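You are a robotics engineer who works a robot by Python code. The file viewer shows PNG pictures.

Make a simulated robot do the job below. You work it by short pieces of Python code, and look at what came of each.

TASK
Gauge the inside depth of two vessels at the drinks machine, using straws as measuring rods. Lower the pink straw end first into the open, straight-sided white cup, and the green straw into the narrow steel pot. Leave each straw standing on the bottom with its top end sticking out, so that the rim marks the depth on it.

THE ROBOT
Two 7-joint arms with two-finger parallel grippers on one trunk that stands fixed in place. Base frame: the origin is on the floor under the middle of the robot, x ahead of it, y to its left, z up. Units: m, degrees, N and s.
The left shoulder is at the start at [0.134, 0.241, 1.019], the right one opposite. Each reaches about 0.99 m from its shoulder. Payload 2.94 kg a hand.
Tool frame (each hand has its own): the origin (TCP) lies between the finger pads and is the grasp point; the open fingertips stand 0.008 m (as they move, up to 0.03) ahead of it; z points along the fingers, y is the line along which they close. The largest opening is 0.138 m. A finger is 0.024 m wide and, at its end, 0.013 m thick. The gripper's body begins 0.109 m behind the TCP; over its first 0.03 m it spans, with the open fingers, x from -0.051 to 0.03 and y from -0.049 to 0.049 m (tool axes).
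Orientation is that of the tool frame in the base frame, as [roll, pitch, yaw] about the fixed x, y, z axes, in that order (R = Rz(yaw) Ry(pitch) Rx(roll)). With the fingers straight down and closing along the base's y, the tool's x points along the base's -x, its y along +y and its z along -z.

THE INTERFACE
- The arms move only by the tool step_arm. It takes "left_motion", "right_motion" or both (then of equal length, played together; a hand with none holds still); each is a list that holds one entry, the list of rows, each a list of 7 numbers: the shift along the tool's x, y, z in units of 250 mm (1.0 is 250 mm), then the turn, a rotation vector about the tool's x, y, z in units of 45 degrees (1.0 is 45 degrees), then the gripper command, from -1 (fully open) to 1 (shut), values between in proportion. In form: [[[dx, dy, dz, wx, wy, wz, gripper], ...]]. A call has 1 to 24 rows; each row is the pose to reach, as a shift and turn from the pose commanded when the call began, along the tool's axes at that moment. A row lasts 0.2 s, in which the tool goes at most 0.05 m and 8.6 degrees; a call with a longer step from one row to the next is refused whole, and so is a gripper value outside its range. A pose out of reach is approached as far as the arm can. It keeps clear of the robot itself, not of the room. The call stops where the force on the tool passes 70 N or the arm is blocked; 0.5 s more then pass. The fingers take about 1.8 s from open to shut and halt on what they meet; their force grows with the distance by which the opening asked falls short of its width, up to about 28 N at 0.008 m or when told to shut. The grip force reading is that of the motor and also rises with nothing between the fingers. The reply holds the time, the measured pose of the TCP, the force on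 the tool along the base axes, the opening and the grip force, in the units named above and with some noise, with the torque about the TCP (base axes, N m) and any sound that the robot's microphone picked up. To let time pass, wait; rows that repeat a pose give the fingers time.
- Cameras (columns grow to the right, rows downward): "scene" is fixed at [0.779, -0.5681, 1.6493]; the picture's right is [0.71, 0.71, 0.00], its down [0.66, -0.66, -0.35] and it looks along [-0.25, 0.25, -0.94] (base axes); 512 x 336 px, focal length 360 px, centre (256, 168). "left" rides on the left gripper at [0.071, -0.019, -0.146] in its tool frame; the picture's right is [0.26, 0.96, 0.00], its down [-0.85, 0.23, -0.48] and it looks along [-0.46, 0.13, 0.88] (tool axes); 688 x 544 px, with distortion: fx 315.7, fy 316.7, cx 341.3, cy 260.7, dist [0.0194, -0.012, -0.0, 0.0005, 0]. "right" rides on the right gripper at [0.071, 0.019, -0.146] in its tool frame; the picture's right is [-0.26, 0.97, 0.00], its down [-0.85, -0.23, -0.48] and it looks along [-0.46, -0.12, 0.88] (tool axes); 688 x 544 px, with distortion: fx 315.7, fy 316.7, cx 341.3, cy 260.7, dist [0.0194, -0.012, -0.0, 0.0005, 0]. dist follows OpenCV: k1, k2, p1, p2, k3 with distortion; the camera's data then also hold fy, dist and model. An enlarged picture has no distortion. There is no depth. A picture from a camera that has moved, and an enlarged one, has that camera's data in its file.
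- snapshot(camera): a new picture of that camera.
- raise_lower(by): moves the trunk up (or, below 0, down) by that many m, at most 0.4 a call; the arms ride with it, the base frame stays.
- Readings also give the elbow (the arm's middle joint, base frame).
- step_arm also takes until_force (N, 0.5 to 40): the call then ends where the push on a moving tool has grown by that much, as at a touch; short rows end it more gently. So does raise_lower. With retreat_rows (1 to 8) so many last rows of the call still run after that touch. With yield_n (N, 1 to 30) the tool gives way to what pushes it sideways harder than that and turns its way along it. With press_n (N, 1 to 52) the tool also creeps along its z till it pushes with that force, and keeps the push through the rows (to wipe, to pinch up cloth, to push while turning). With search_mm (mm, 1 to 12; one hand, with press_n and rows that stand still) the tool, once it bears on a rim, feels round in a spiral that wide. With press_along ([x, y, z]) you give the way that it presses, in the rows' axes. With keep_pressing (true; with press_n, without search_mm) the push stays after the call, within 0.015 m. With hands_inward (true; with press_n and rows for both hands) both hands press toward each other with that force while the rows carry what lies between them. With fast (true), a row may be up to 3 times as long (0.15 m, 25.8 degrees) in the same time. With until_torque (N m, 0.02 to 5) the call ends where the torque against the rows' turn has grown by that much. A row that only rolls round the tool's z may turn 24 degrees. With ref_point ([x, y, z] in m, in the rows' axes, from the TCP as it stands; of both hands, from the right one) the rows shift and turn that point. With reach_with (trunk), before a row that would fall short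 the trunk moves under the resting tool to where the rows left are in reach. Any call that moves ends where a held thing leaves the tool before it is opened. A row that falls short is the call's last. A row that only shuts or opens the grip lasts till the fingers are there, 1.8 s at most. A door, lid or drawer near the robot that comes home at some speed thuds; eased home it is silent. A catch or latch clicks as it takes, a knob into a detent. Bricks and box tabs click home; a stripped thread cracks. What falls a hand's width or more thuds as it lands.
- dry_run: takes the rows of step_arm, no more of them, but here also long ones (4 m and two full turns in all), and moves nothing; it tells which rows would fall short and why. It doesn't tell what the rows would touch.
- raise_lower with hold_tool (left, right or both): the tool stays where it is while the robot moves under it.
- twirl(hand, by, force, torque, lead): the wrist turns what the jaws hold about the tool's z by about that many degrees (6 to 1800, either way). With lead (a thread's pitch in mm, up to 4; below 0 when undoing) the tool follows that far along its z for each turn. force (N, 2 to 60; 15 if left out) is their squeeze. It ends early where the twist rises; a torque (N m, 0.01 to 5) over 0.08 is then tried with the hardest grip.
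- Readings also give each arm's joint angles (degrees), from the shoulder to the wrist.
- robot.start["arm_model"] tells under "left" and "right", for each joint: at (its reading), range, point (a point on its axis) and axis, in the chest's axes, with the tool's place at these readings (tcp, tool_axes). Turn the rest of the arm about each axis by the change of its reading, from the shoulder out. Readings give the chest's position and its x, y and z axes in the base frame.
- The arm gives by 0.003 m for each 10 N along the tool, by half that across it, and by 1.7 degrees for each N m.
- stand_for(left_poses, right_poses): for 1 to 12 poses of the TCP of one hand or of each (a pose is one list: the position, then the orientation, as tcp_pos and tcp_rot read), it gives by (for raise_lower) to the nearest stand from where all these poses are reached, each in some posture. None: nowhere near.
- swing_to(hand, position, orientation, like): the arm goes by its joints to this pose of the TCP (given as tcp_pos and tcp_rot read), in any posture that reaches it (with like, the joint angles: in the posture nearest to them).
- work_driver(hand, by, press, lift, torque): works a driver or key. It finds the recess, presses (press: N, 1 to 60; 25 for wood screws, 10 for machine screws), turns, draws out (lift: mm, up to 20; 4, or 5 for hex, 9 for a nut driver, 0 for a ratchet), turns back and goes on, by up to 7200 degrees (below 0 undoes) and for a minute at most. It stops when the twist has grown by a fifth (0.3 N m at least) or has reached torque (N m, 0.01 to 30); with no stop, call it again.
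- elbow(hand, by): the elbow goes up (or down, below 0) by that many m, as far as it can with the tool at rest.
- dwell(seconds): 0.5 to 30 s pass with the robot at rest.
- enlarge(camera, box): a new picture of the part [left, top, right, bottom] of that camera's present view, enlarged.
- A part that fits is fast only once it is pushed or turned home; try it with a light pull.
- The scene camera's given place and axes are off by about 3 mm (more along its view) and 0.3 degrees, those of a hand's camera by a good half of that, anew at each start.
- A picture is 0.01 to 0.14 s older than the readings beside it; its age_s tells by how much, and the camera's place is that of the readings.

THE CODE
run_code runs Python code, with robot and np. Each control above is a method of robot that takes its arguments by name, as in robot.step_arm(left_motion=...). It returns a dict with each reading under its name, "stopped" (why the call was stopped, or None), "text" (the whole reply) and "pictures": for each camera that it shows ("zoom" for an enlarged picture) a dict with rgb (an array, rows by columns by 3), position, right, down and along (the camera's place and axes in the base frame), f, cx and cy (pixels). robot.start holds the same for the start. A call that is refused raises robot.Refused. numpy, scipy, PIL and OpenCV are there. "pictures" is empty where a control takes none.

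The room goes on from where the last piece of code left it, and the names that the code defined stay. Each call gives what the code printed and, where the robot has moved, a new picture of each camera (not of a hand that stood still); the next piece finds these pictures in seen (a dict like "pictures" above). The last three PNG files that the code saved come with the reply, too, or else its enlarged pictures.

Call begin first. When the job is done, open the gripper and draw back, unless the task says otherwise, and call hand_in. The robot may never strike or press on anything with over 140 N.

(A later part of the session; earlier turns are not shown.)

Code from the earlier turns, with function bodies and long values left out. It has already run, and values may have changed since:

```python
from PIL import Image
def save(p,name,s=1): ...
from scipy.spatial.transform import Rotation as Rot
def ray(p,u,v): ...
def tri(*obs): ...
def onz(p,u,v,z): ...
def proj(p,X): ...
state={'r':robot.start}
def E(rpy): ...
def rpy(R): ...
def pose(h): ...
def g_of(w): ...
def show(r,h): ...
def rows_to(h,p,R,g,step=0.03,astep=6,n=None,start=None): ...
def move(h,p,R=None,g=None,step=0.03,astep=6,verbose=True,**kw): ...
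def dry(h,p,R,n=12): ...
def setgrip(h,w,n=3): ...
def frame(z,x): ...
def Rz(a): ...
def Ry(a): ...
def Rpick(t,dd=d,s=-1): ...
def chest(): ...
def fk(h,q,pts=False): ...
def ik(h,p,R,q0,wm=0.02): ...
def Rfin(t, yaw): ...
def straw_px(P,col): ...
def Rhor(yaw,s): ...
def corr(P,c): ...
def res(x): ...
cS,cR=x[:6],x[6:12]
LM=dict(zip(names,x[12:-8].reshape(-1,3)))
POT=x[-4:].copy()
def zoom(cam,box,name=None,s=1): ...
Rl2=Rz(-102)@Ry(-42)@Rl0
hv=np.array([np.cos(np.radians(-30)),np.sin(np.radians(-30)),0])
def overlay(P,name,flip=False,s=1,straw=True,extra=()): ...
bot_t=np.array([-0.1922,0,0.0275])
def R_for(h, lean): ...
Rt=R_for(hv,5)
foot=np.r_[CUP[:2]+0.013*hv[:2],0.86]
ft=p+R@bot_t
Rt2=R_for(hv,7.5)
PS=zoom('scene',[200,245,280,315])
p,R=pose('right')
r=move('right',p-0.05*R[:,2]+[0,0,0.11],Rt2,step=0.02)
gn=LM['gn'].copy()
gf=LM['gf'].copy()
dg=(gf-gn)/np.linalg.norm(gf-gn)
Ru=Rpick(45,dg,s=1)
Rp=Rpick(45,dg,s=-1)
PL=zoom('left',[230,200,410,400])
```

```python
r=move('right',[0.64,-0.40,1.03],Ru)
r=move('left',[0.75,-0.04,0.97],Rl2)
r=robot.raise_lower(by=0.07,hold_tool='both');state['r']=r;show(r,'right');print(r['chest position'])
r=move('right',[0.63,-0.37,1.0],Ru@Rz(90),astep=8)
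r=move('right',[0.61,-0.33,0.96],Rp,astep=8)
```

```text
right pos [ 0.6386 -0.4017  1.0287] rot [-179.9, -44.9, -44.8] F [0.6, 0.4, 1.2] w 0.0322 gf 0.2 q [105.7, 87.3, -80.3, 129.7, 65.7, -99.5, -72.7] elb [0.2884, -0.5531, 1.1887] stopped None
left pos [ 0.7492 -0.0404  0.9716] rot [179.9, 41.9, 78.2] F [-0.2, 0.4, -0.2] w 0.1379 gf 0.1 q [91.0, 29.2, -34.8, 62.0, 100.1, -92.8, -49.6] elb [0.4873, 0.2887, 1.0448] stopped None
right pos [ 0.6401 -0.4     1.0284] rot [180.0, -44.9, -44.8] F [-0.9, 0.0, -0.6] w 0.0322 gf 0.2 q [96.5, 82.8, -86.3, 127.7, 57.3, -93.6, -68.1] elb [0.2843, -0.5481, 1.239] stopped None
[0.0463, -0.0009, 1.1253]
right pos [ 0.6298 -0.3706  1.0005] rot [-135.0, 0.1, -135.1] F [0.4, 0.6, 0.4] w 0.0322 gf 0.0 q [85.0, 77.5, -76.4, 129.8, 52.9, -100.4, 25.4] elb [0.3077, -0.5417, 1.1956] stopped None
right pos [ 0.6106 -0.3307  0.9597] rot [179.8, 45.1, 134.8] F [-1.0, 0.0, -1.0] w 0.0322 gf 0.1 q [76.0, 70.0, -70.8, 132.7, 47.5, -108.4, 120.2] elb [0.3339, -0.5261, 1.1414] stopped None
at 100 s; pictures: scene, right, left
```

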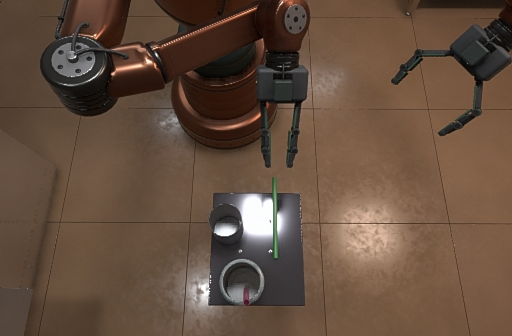

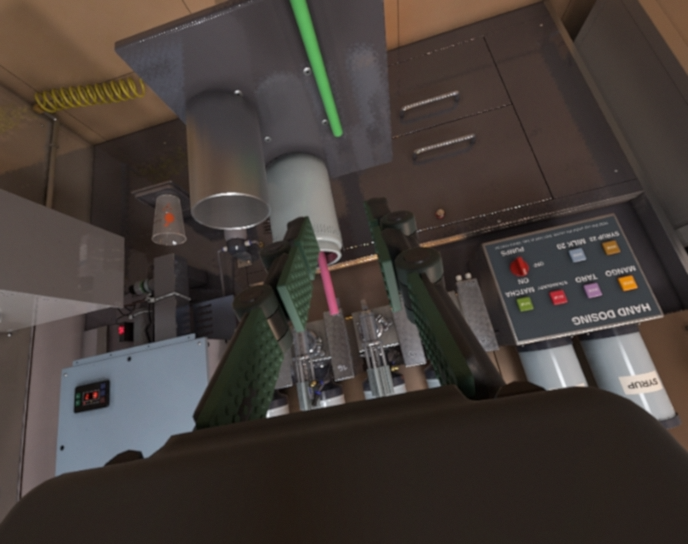

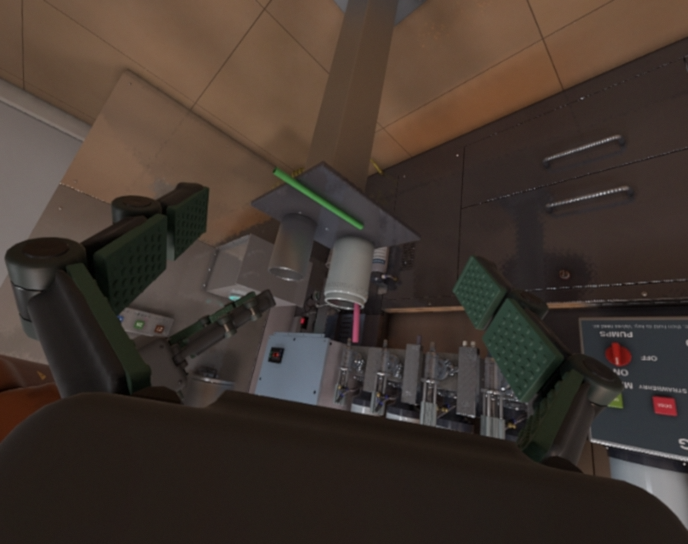

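```python
C=gn+0.018*dg;T=C-0.015*Rp[:,2];pre=T-0.045*Rp[:,2];print(T,pre)
rr_=dry('right',pre,Rp)
r=move('right',pre,Rp,step=0.02)
r=robot.dwell(seconds=2);state['r']=r
P=zoom('right',[230,140,450,320]);overlay(P,'a.png',straw=False,extra=[gn,C,gf])
PS=zoom('scene',[230,150,330,280]);overlay(PS,'b.png',straw=False,extra=[gn,C,gf],s=1.5)
```

```text
[ 0.603  -0.3194  0.7518] [ 0.5805 -0.2969  0.7836]
every row is in reach
right pos [ 0.5801 -0.2968  0.7845] rot [179.8, 45.2, 134.7] F [0.2, -0.5, -0.5] w 0.0322 gf 0.1 q [63.8, 58.9, -85.3, 127.4, 27.4, -104.8, 131.9] elb [0.3473, -0.4971, 1.0393] stopped None
at 104 s; pictures: scene, right, a.png, b.png
```

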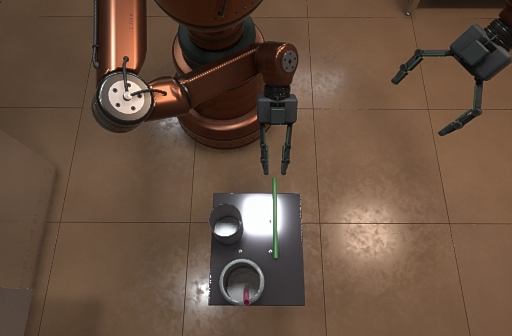

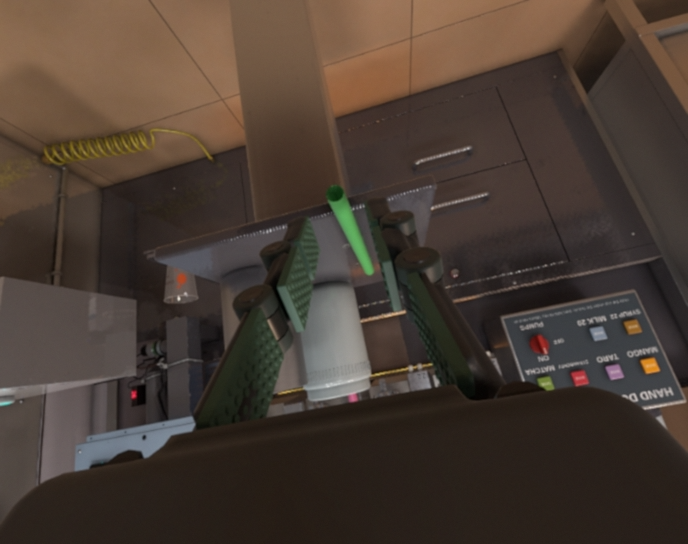

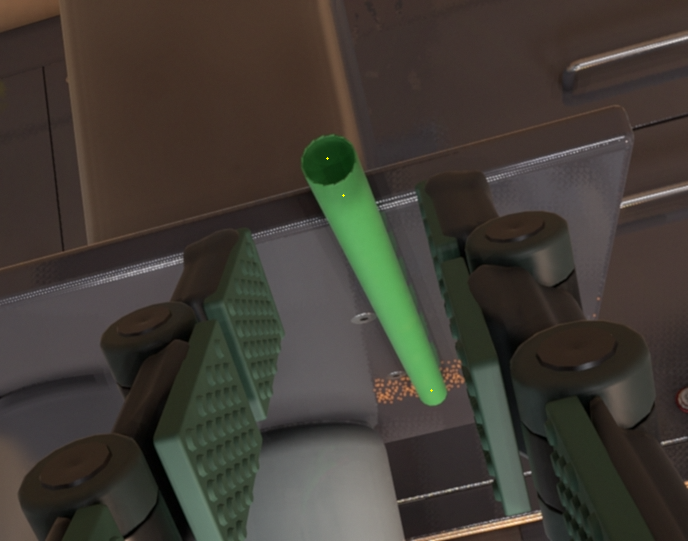

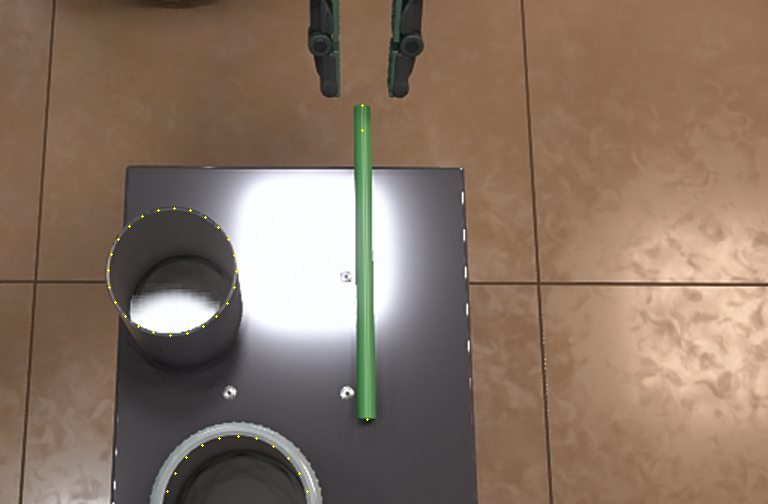

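```python
r=move('right',T,Rp,step=0.005,until_force=3)
r=robot.dwell(seconds=0.6);state['r']=r
P=zoom('right',[230,160,450,340]);overlay(P,'a.png',straw=False,extra=[gn,C,gf])
PL=zoom('left',[230,130,330,230]);overlay(PL,'b.png',flip=True,straw=False,extra=[gn,C,gf])
PS=zoom('scene',[245,155,305,215]);overlay(PS,'c.png',straw=False,extra=[gn,C,gf],s=1.5)
```

```text
right pos [ 0.6031 -0.32    0.7502] rot [-179.9, 44.8, 135.3] F [-0.3, -0.4, -0.3] w 0.0322 gf 0.0 q [61.6, 59.4, -86.0, 120.9, 24.8, -97.7, 129.4] elb [0.3406, -0.5045, 1.0324] stopped None
at 107 s; pictures: scene, right, a.png, b.png, c.png
```

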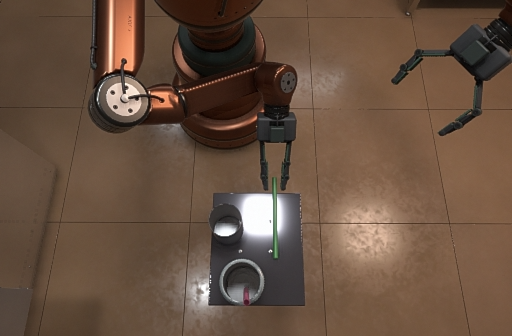

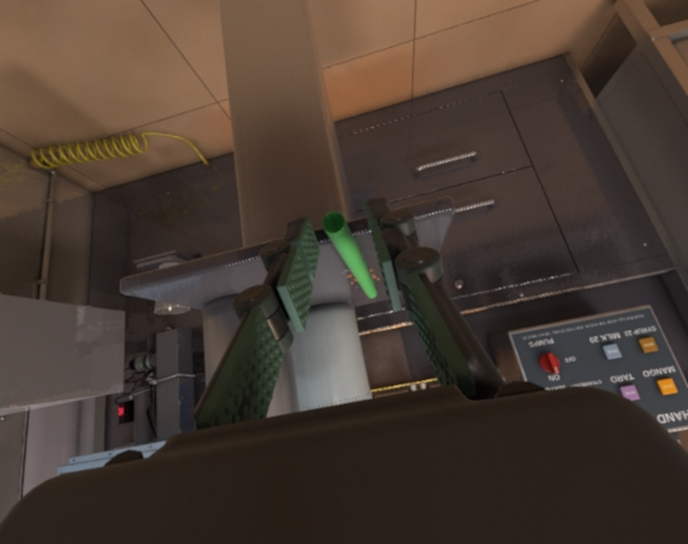

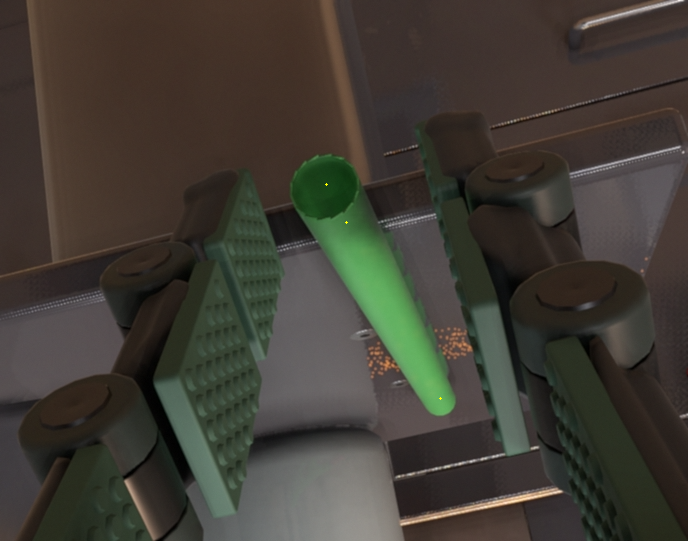

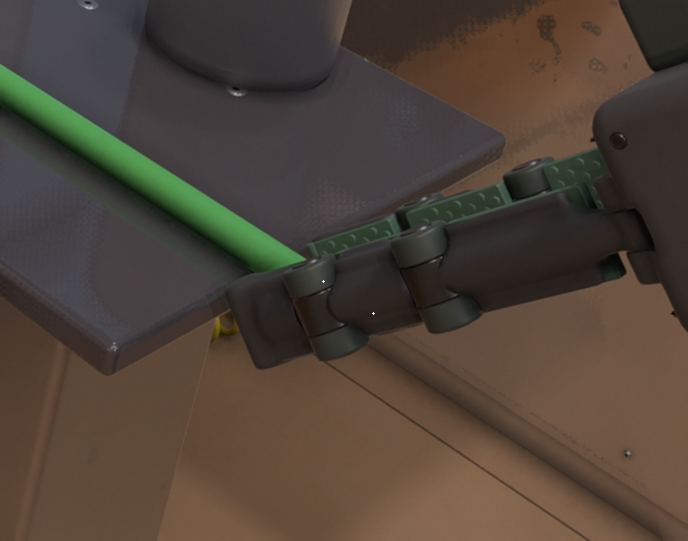

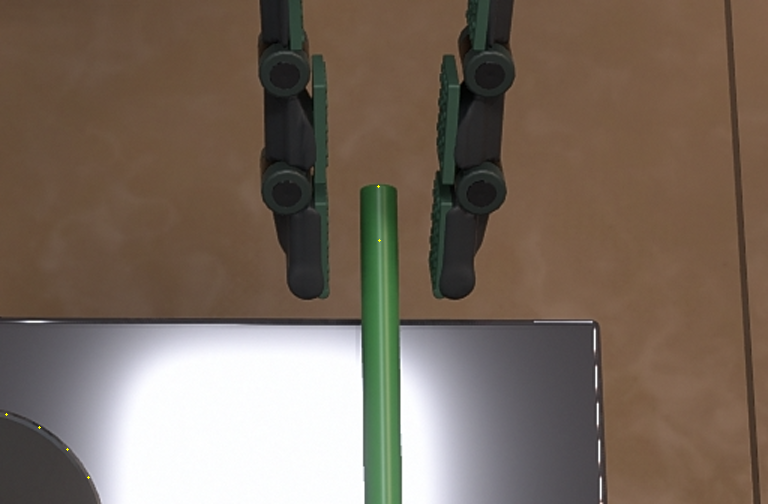

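```python
r=setgrip('right',0.009,n=5)
pg,Rg=pose('right')
top_t=Rg.T@(gn-pg);bot_t=Rg.T@(gf+[0,0,0.0005]-pg);print(top_t,bot_t);top_t[1]=0;bot_t[1]=0
r=move('right',pg+[0,0,0.03],Rg,step=0.005)
P=zoom('right',[230,160,450,340]);overlay(P,'a.png')
PL=zoom('left',[240,130,400,260]);overlay(PL,'b.png',flip=True)
```

```text
right pos [ 0.6029 -0.3197  0.7506] rot [-180.0, 44.8, 135.3] F [-0.3, 0.3, 1.2] w 0.012 gf 7.0 q [61.6, 59.4, -86.0, 121.0, 24.7, -97.7, 129.4] elb [0.3406, -0.5045, 1.0324] stopped None
[0.012  0.0004 0.0014] [-0.1375 -0.0005  0.1491]
right pos [ 0.6024 -0.318   0.7802] rot [-180.0, 44.8, 135.3] F [0.0, -0.8, 0.2] w 0.012 gf 7.2 q [63.5, 60.9, -84.5, 123.7, 27.5, -99.5, 128.5] elb [0.3411, -0.5054, 1.0519] stopped None
at 111 s; pictures: scene, right, a.png, b.png
```

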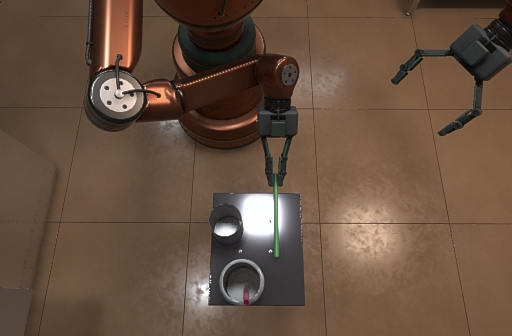

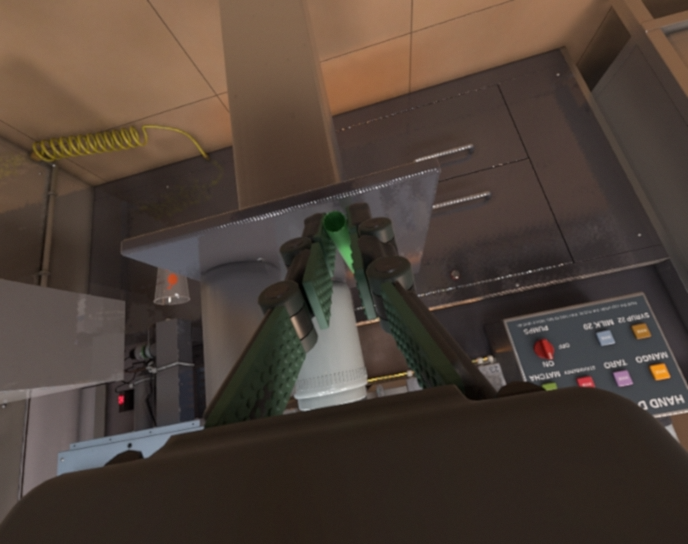

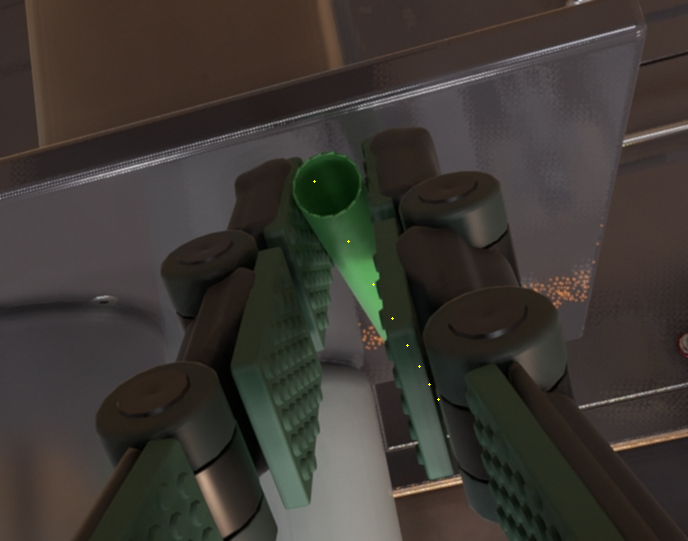

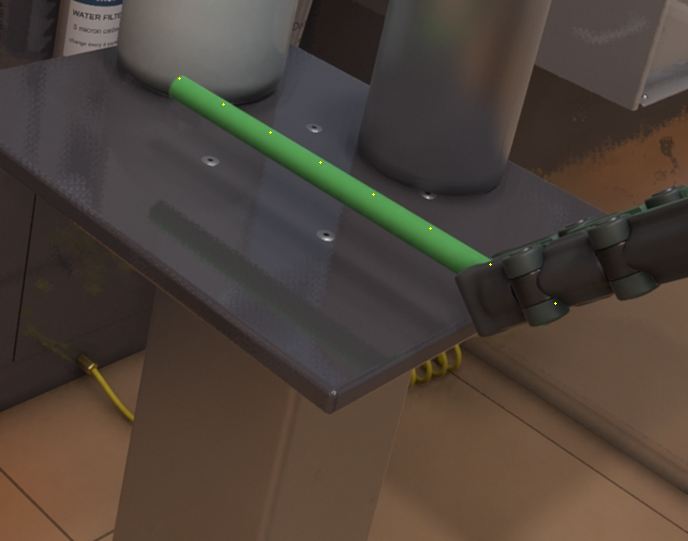

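```python
r=move('right',[0.61,-0.33,1.02],Rp,step=0.02)
h2=np.array([np.cos(np.radians(45)),np.sin(np.radians(45)),0])
Rf=R_for(h2,0);print(Rf)
p0,R0_=pose('right');p1=np.array([0.60,-0.45,1.10])
w=Rot.from_matrix(R0_.T@Rf).as_rotvec();print(np.degrees(np.linalg.norm(w)))
qq=np.array(state['r']['right_joint angles'])
for s in np.linspace(0,1,9):
    Rs=R0_@Rot.from_rotvec(w*s).as_matrix();ps=p0+(p1-p0)*s
    o=ik('right',ps,Rs,qq);qq=o[0]
    tip=ps+Rs@bot_t;print(round(s,2),tip,round(np.linalg.norm(tip-[0.771,-0.582,0.949]),3),Rs[:,2],np.round(qq),round(o[3],1))
rr_=dry('right',p1,Rf,n=20)
```

```text
right pos [ 0.6109 -0.3298  1.0202] rot [-180.0, 44.8, 135.3] F [1.1, -0.5, 0.0] w 0.012 gf 6.9 q [88.1, 73.9, -74.2, 133.0, 57.7, -106.9, 119.4] elb [0.33, -0.5268, 1.2027] stopped None
[[ 0.4971  0.7071  0.5029]
 [ 0.4971 -0.7071  0.5029]
 [ 0.7112  0.     -0.7029]]
120.25182348403908
0.0 [ 0.7549 -0.4723  1.0113] 0.127 [ 0.5009 -0.4956 -0.7096] [ 110.   76. -100.  134.   62.  -95.  126.] 10.5
0.12 [ 0.7307 -0.5021  0.9889] 0.098 [ 0.4319 -0.4034 -0.8067] [108.  81. -94. 130.  71. -91. 129.] 13.6
0.25 [ 0.705  -0.5212  0.9645] 0.091 [ 0.3791 -0.2834 -0.8809] [106.  86. -87. 127.  80. -87. 132.] 17.3
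0.38 [ 0.6796 -0.5291  0.9404] 0.106 [ 0.3461 -0.1439 -0.9271] [103.  90. -81. 123.  88. -83. 135.] 21.4
0.5 [ 0.656  -0.5266  0.919 ] 0.131 [ 0.335   0.0056 -0.9422] [ 99.  94. -75. 119.  96. -78. 137.] 25.5
0.62 [ 0.6358 -0.5146  0.9025] 0.158 [ 0.3467  0.1548 -0.9251] [ 94.  98. -70. 115. 105. -74. 140.] 29.4
0.75 [ 0.6202 -0.4951  0.8925] 0.183 [ 0.3803  0.2935 -0.877 ] [ 87. 102. -64. 111. 113. -69. 143.] 29.2
0.88 [ 0.6103 -0.4705  0.8906] 0.204 [ 0.4336  0.4123 -0.8013] [ 79. 106. -58. 108. 123. -63. 145.] 26.9
1.0 [ 0.6066 -0.4434  0.8974] 0.221 [ 0.5029  0.5029 -0.7029] [ 79. 110. -61. 105. 134. -56. 146.] 25.6
every row is in reach
at 114 s; pictures: scene, right
```

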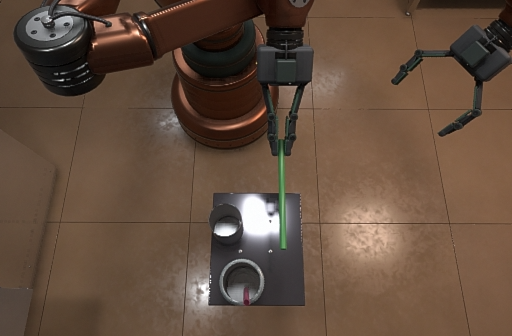

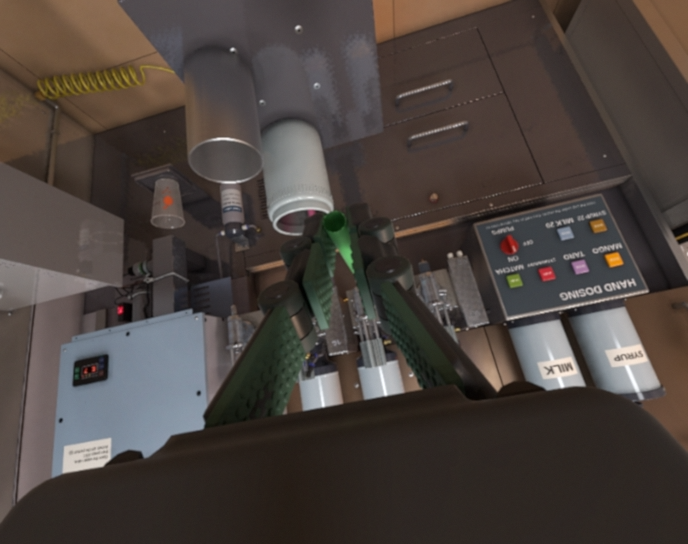

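```python
r=move('right',[0.60,-0.45,1.11],Rf,astep=5.2)
foot=np.r_[POT[:2]+0.014*h2[:2],0.88]
r=move('right',foot-Rf@bot_t,Rf,step=0.012)
PL=zoom('left',[240,230,400,400]);overlay(PL,'a.png',flip=True,s=1.5)
PS=zoom('scene',[185,185,265,255]);overlay(PS,'b.png',s=1.5)
P=zoom('right',[280,180,480,400]);overlay(P,'c.png')
```

```text
right pos [ 0.5984 -0.4522  1.1122] rot [179.5, -45.0, 45.2] F [-0.3, -0.1, 0.9] w 0.012 gf 6.8 q [75.8, 110.0, -55.7, 104.9, 133.2, -57.9, 147.9] elb [0.1132, -0.5987, 1.263] stopped None
right pos [ 0.6179 -0.4901  1.0818] rot [180.0, -45.7, 45.1] F [0.9, -0.7, 0.4] w 0.012 gf 7.1 q [72.8, 107.3, -57.6, 97.0, 135.9, -58.3, 139.3] elb [0.1316, -0.6001, 1.2497] stopped None
at 121 s; pictures: scene, right, a.png, b.png, c.png
```

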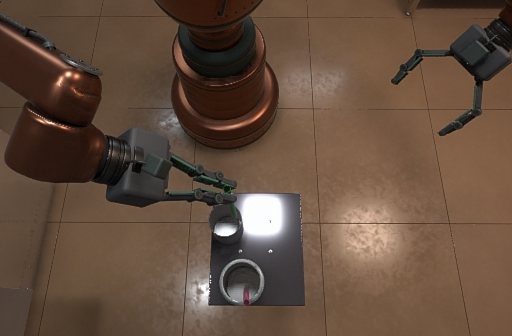

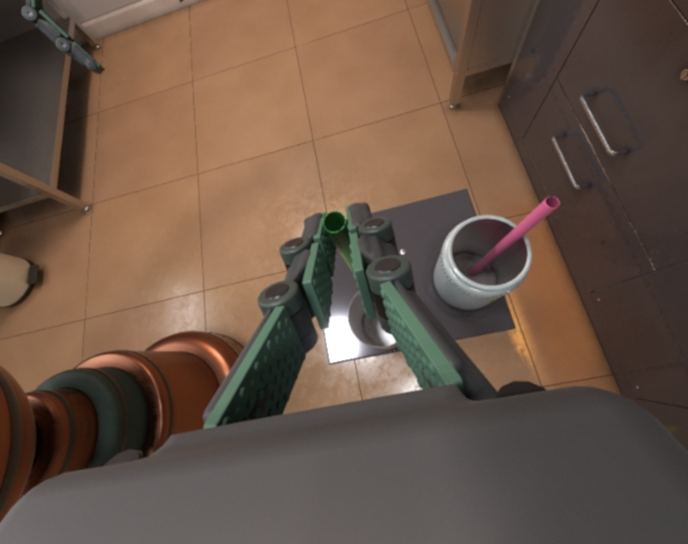

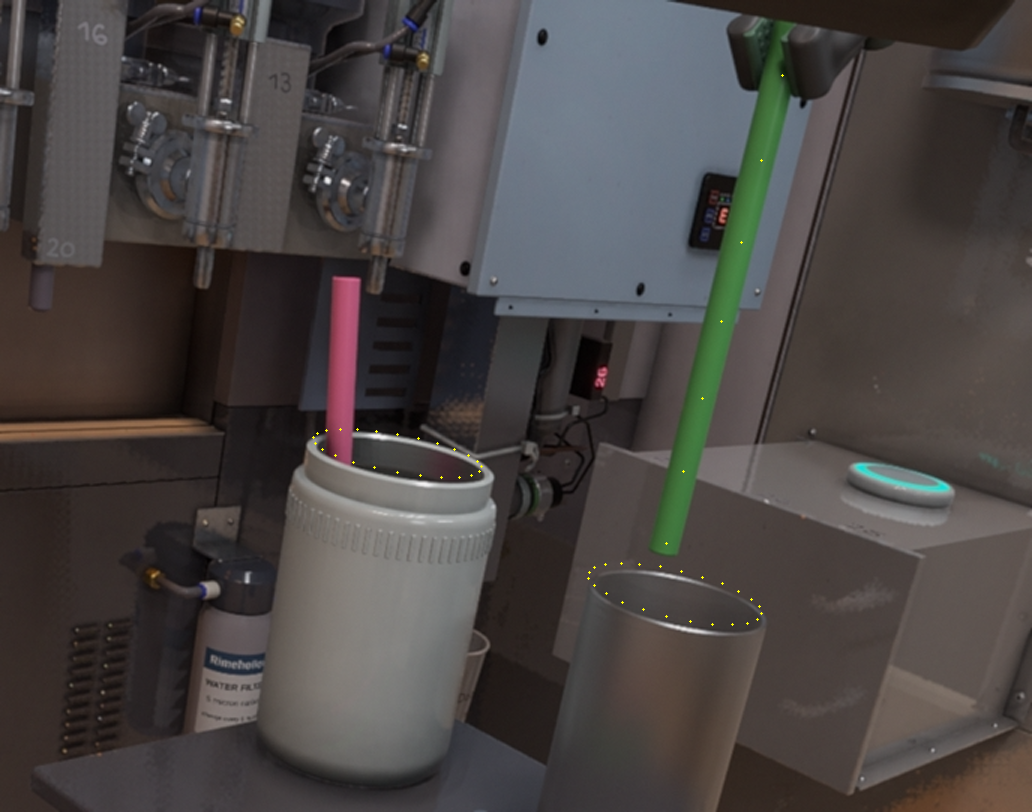

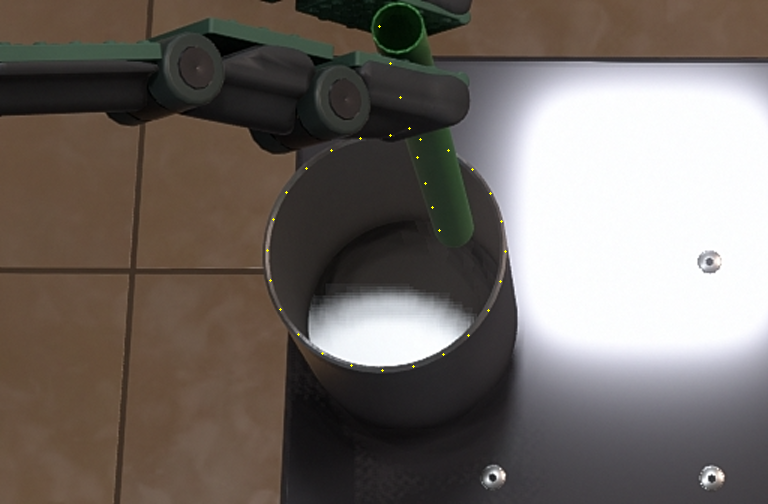

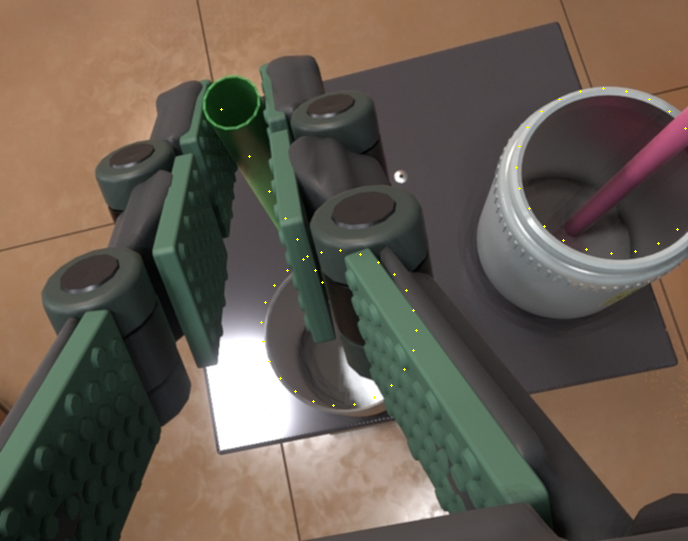

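```python
p,R=pose('right')
off=R.T@(0.0044*h2);top_t=top_t+off;bot_t=bot_t+off;top_t[1]=bot_t[1]=0
Rt=R_for(h2,4.5)
foot=np.r_[POT[:2]+0.012*h2[:2],0.872]
r=move('right',foot-Rt@bot_t,Rt,step=0.005,astep=1.5)
foot[2]=0.766
r=move('right',foot-Rt@bot_t,Rt,step=0.01,until_force=3)
PL=zoom('left',[240,230,400,400]);overlay(PL,'a.png',flip=True,s=1.5)
PS=zoom('scene',[185,185,265,255]);overlay(PS,'b.png',s=1.5)
```

```text
right pos [ 0.6248 -0.486   1.0749] rot [-179.8, -40.7, 45.0] F [-0.3, -0.9, -0.4] w 0.012 gf 7.2 q [74.3, 104.2, -57.0, 96.4, 129.4, -62.6, 144.5] elb [0.1521, -0.5982, 1.2443] stopped None
right pos [ 0.6235 -0.486   0.9686] rot [-179.8, -40.6, 45.0] F [-0.4, 0.0, -1.3] w 0.012 gf 6.7 q [65.0, 103.1, -61.1, 100.3, 129.7, -49.6, 138.6] elb [0.1519, -0.6045, 1.227] stopped None
at 127 s; pictures: scene, right, a.png, b.png
```

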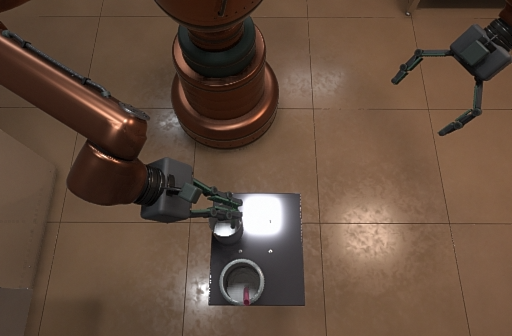

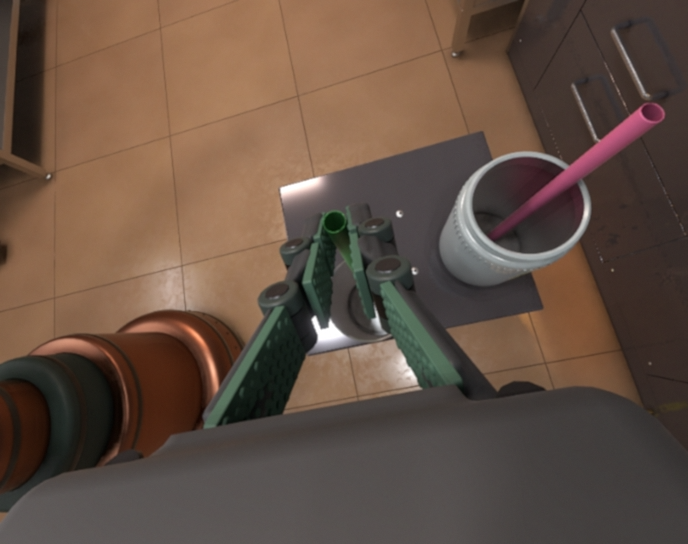

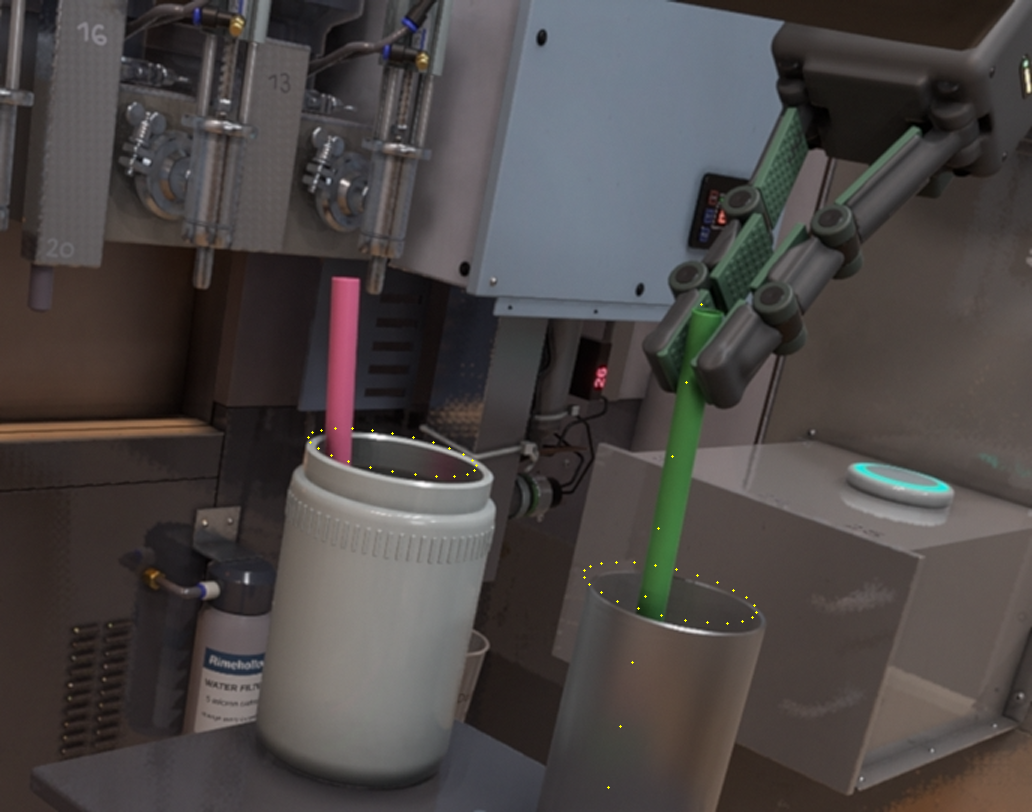

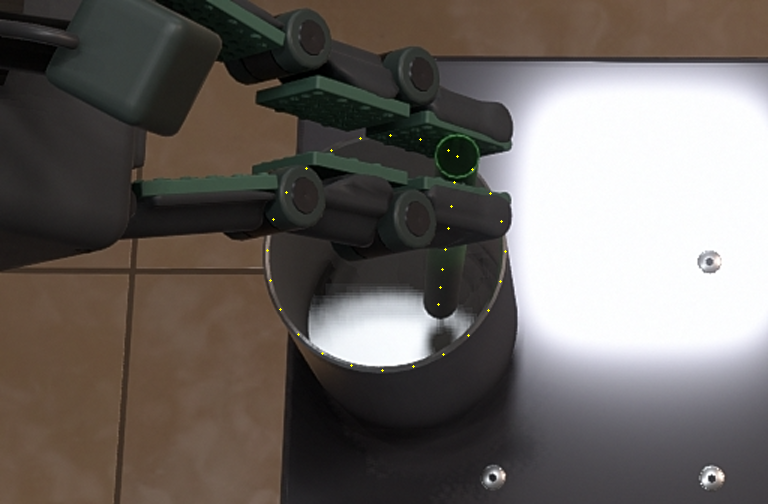

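```python
foot[2]=0.732
r=move('right',foot-Rt@bot_t,Rt,step=0.0015,until_force=1.8)
p,R=pose('right');print('foot',p+R@bot_t)
r=robot.dwell(seconds=0.6);state['r']=r;show(r,'right')
PS=zoom('scene',[185,185,265,255]);overlay(PS,'b.png',s=1.5)
```

```text
right pos [ 0.625  -0.4865  0.9424] rot [179.9, -40.9, 44.8] F [-0.4, -0.2, -0.2] w 0.012 gf 7.0 q [62.5, 102.4, -62.1, 100.9, 129.4, -45.8, 137.3] elb [0.1567, -0.606, 1.22] stopped stopped in row 22 (right hand): the force on the tool changed by as much as was asked; the commanded pose now lies on the row's line, as far along as the tool got
foot [ 0.6238 -0.488   0.7393]
right pos [ 0.6251 -0.4865  0.9427] rot [179.8, -40.9, 44.8] F [0.1, -0.3, 0.3] w 0.012 gf 7.1 q [62.5, 102.4, -62.1, 100.9, 129.4, -45.8, 137.3] elb [0.1567, -0.606, 1.22] stopped None
at 132 s; pictures: scene, right, b.png
```

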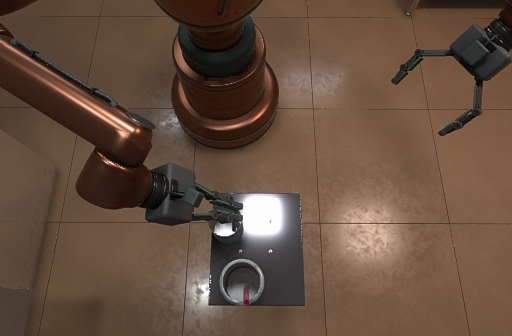

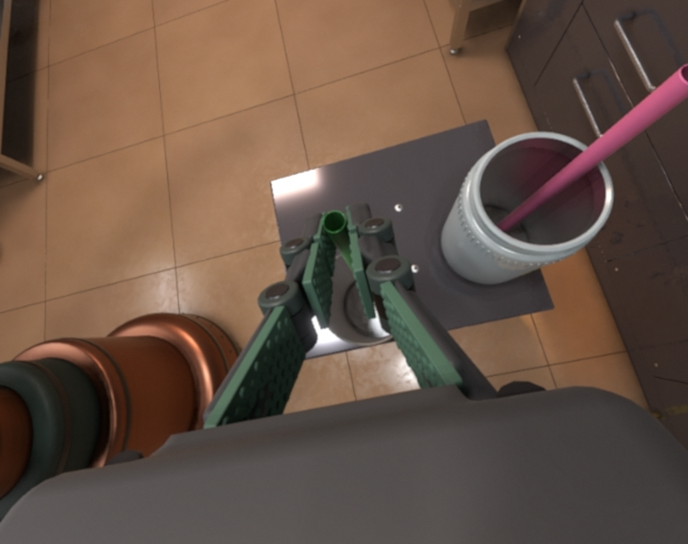

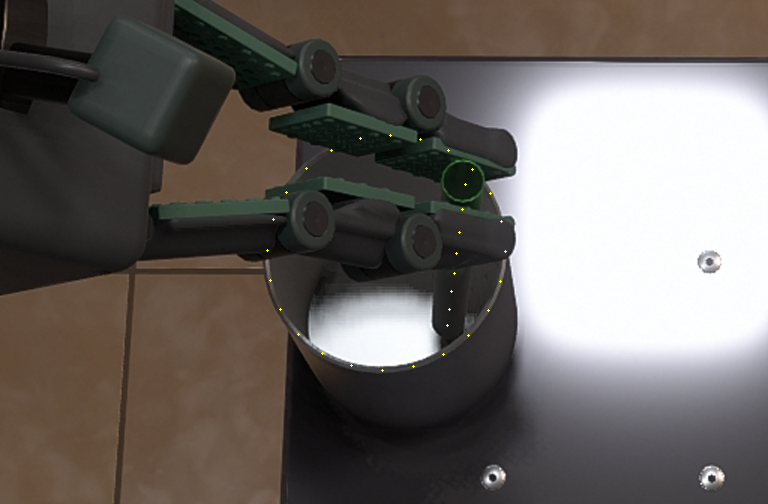

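```python
p,R=pose('right');ft=p+R@bot_t
Rt2=R_for(h2,7.5)
r=move('right',ft+[0,0,0.0003]-Rt2@bot_t,Rt2,step=0.002,astep=0.6,until_force=3)
r=setgrip('right',0.017,n=4)
r=setgrip('right',0.034,n=4)
r=robot.dwell(seconds=2);state['r']=r
PL=zoom('left',[240,230,400,400]);overlay(PL,'a.png',flip=True,s=1.5)
PS=zoom('scene',[185,185,265,255]);overlay(PS,'b.png',s=1.5)
```

```text
right pos [ 0.6313 -0.4794  0.9407] rot [-179.9, -38.0, 44.6] F [-0.1, 0.2, 0.8] w 0.012 gf 7.5 q [64.4, 100.2, -62.1, 100.8, 124.1, -48.6, 142.6] elb [0.1683, -0.6036, 1.2165] stopped None
right pos [ 0.6316 -0.4798  0.9408] rot [-179.9, -38.0, 44.6] F [0.5, 0.4, 0.7] w 0.0161 gf 0.0 q [64.4, 100.2, -62.1, 100.7, 124.2, -48.8, 142.5] elb [0.1667, -0.6002, 1.2185] stopped None
right pos [ 0.6323 -0.4788  0.941 ] rot [-179.8, -38.0, 44.5] F [0.6, -0.5, 0.1] w 0.0337 gf 0.2 q [64.4, 100.2, -62.1, 100.7, 124.2, -48.7, 142.5] elb [0.1667, -0.6002, 1.2185] stopped None
at 138 s; pictures: scene, right, a.png, b.png
```

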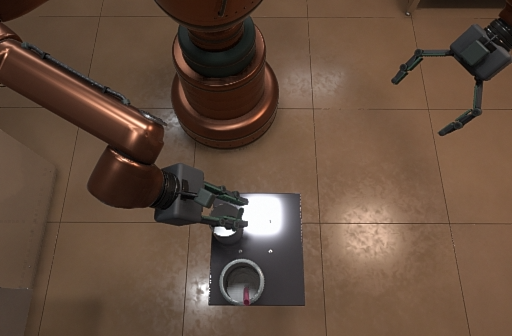

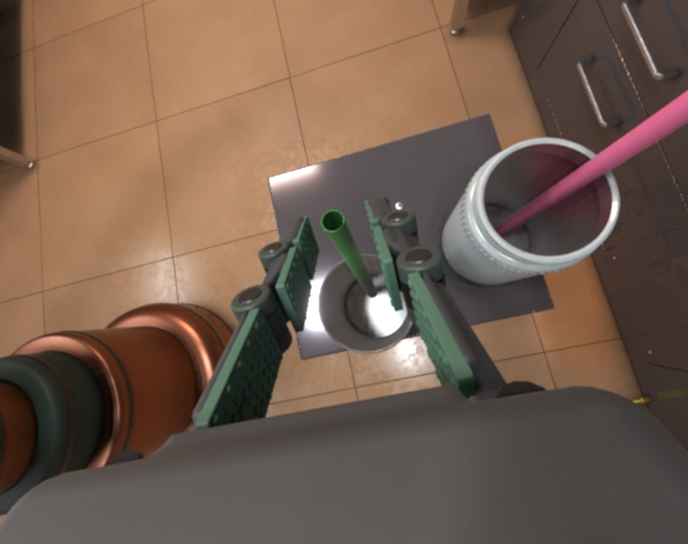

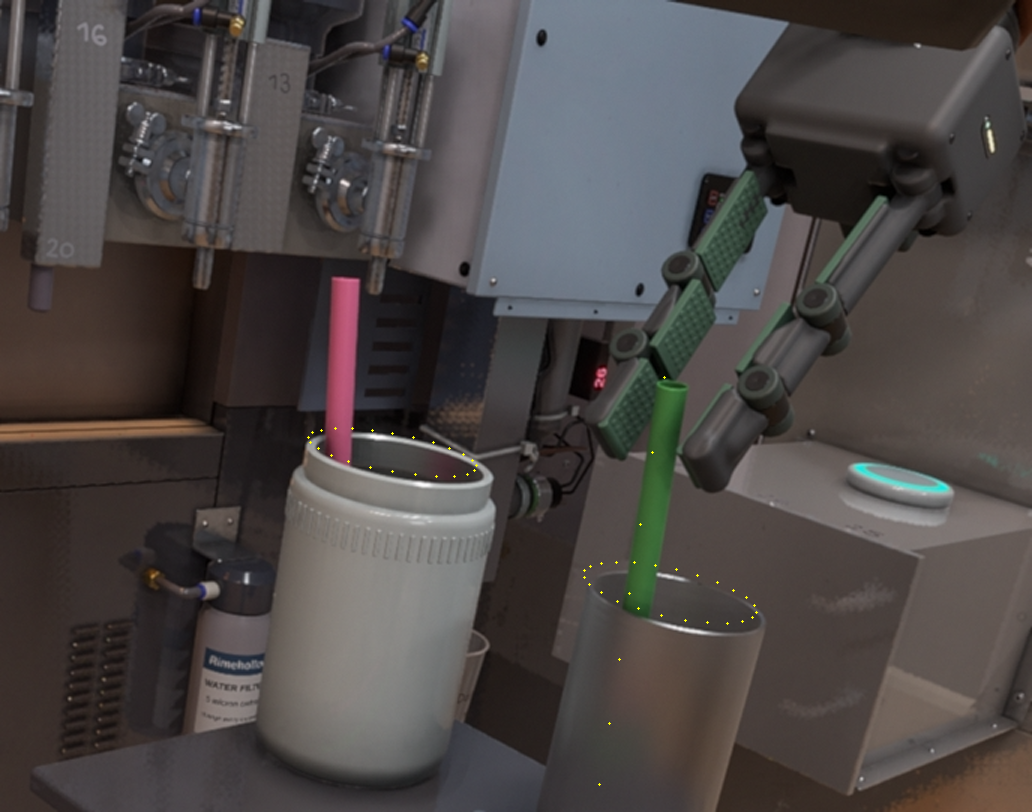

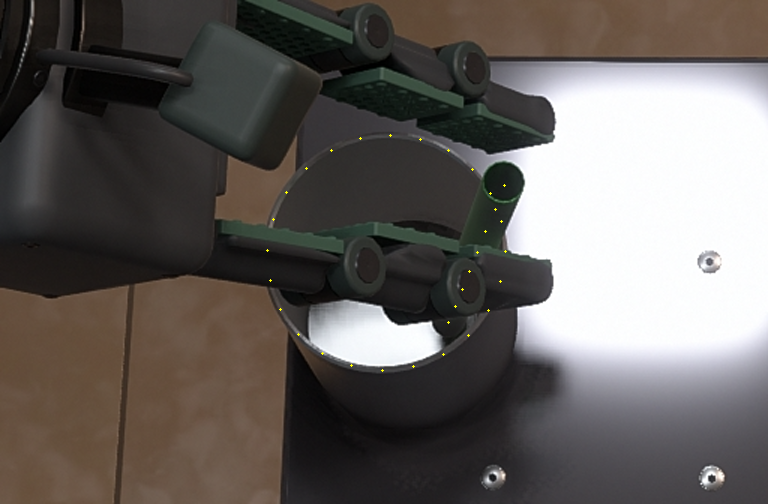

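```python
p,R=pose('right')
r=move('right',p-0.06*R[:,2],Rt2,step=0.01)
r=move('right',[0.56,-0.51,1.10],Rt2,step=0.025)
r=setgrip('right',0.138,n=2)
for i in range(2):
    PS=zoom('scene',[195,190,290,315]);PL=zoom('left',[240,230,400,400])
    for col in ('pink','green'):
        print(i,col,straw_px(PS,col)[:2],straw_px(PL,col)[:2])
    if i==0: r=robot.dwell(seconds=10);state['r']=r
Image.fromarray(PL['rgb'][::-1,::-1]).save('a.png');save(PS,'b.png',2)
PR=zoom('right',[260,100,600,370],'c.png')
```

```text
right pos [ 0.6058 -0.5038  0.9887] rot [-179.9, -38.0, 45.0] F [-0.3, -0.1, 0.6] w 0.0331 gf 0.0 q [65.2, 105.6, -59.4, 99.8, 129.9, -54.6, 138.6] elb [0.1367, -0.6035, 1.2366] stopped None
right pos [ 0.5601 -0.5106  1.1   ] rot [179.5, -37.5, 45.5] F [0.3, -0.1, -0.4] w 0.0331 gf 0.1 q [70.1, 113.8, -52.1, 101.0, 133.9, -66.8, 142.5] elb [0.091, -0.5949, 1.2718] stopped None
right pos [ 0.5599 -0.5107  1.0997] rot [179.8, -37.6, 45.3] F [-0.9, 0.4, 0.5] w 0.1377 gf 0.0 q [70.1, 113.7, -52.1, 100.8, 134.0, -66.9, 142.4] elb [0.0921, -0.5938, 1.27] stopped None
0 pink (array([264.6626, 274.7916]), array([267.9028, 300.639 ])) (array([461.771 , 231.1817]), array([457.0179, 356.0007]))
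Traceback (most recent call last):
  File "code46", line 8, in <module>
    print(i,col,straw_px(PS,col)[:2],straw_px(PL,col)[:2])
                ~~~~~~~~^^^^^^^^
  File "code17", line 5, in straw_px
    k=1+np.argmax(st[1:,4]);ys,xs=np.nonzero(lab==k)
        ~~~~~~~~~^^^^^^^^^^
ValueError: attempt to get argmax of an empty sequence
at 144 s; pictures: scene, right, 169_zoom.png, 170_zoom.png
```

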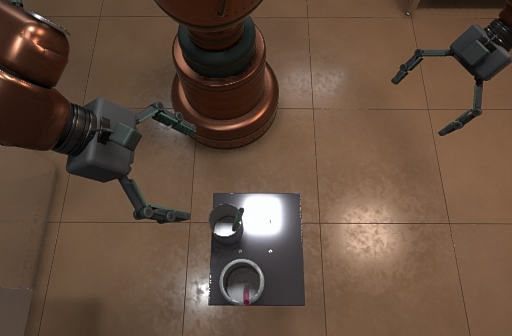

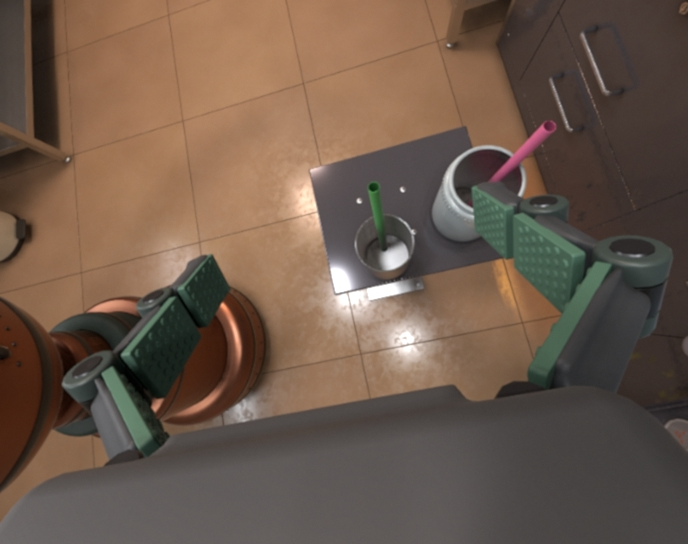

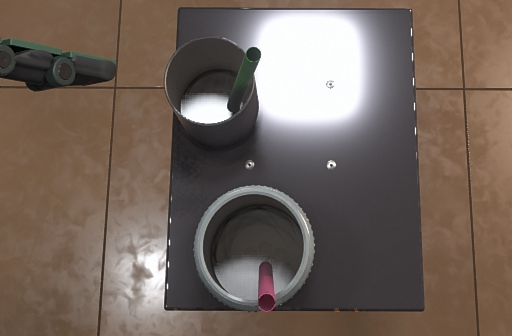

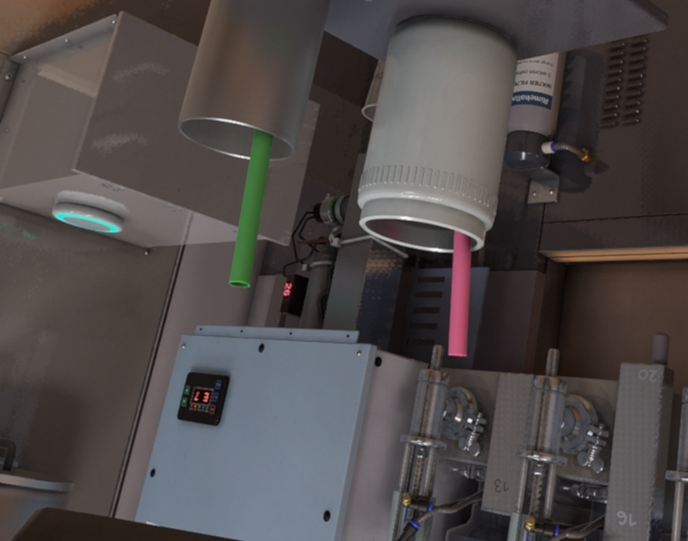

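```python
gt,e=tri((PS,253.5,54),(PL,240,284),(corr(seen['right'],cR),374.5,186));print('green top',gt,e)
pt,e=tri((PS,266.5,301.5),(PL,457,355),(corr(seen['right'],cR),549.5,126.5));print('pink top',pt,e)
print('foot z approx',gt[2]-0.21*np.cos(np.radians(8)),pt[2]-0.21*np.cos(np.radians(8)))
before={c:straw_px(PL,c)[:2] for c in ('pink','green')}
r=robot.dwell(seconds=10);state['r']=r
PS=zoom('scene',[195,190,290,315]);PL=zoom('left',[240,230,400,400])
for c in before: print(c,before[c],straw_px(PL,c)[:2])
Image.fromarray(PL['rgb'][::-1,::-1]).save('a.png');overlay(PS,'b.png',s=2,straw=False)
```

```text
green top [ 0.6413 -0.4685  0.9447] [0.001, 0.0021, 0.0025]
pink top [ 0.7712 -0.5825  0.9495] [0.0016, 0.0023, 0.0024]
foot z approx 0.7367662100597223 0.7415888656238778
pink (array([461.771 , 231.1817]), array([457.0179, 356.0007])) (array([461.8548, 231.1861]), array([457.0726, 355.9261]))
green (array([262.4796, 131.549 ]), array([238.2029, 285.4008])) (array([262.3635, 131.8434]), array([238.2648, 285.0982]))
at 154 s; pictures: scene, a.png, b.png
```

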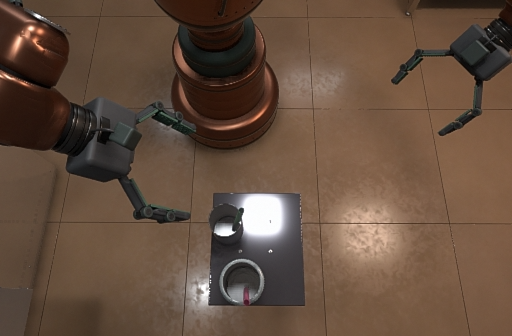

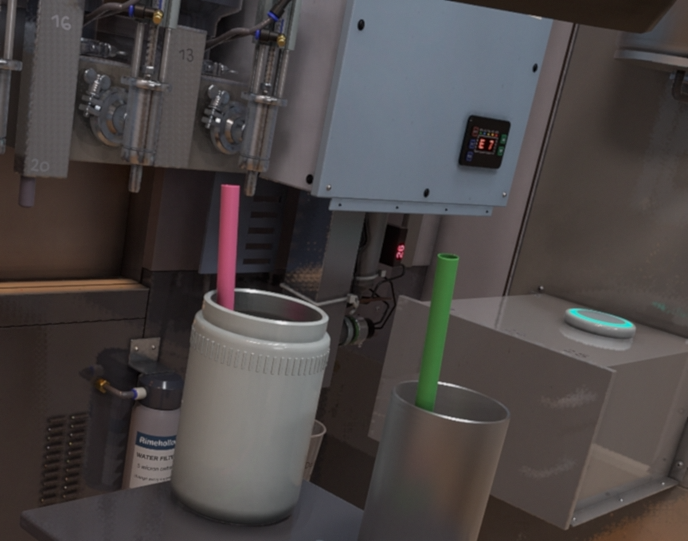

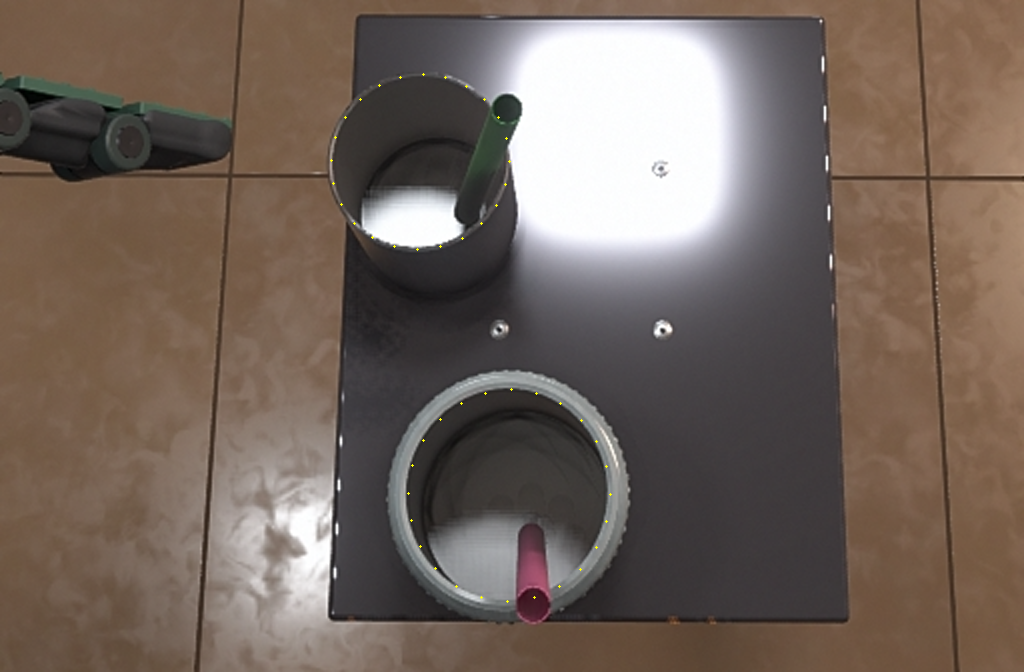

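Request:
hand_in()

```text
Handed in.
```

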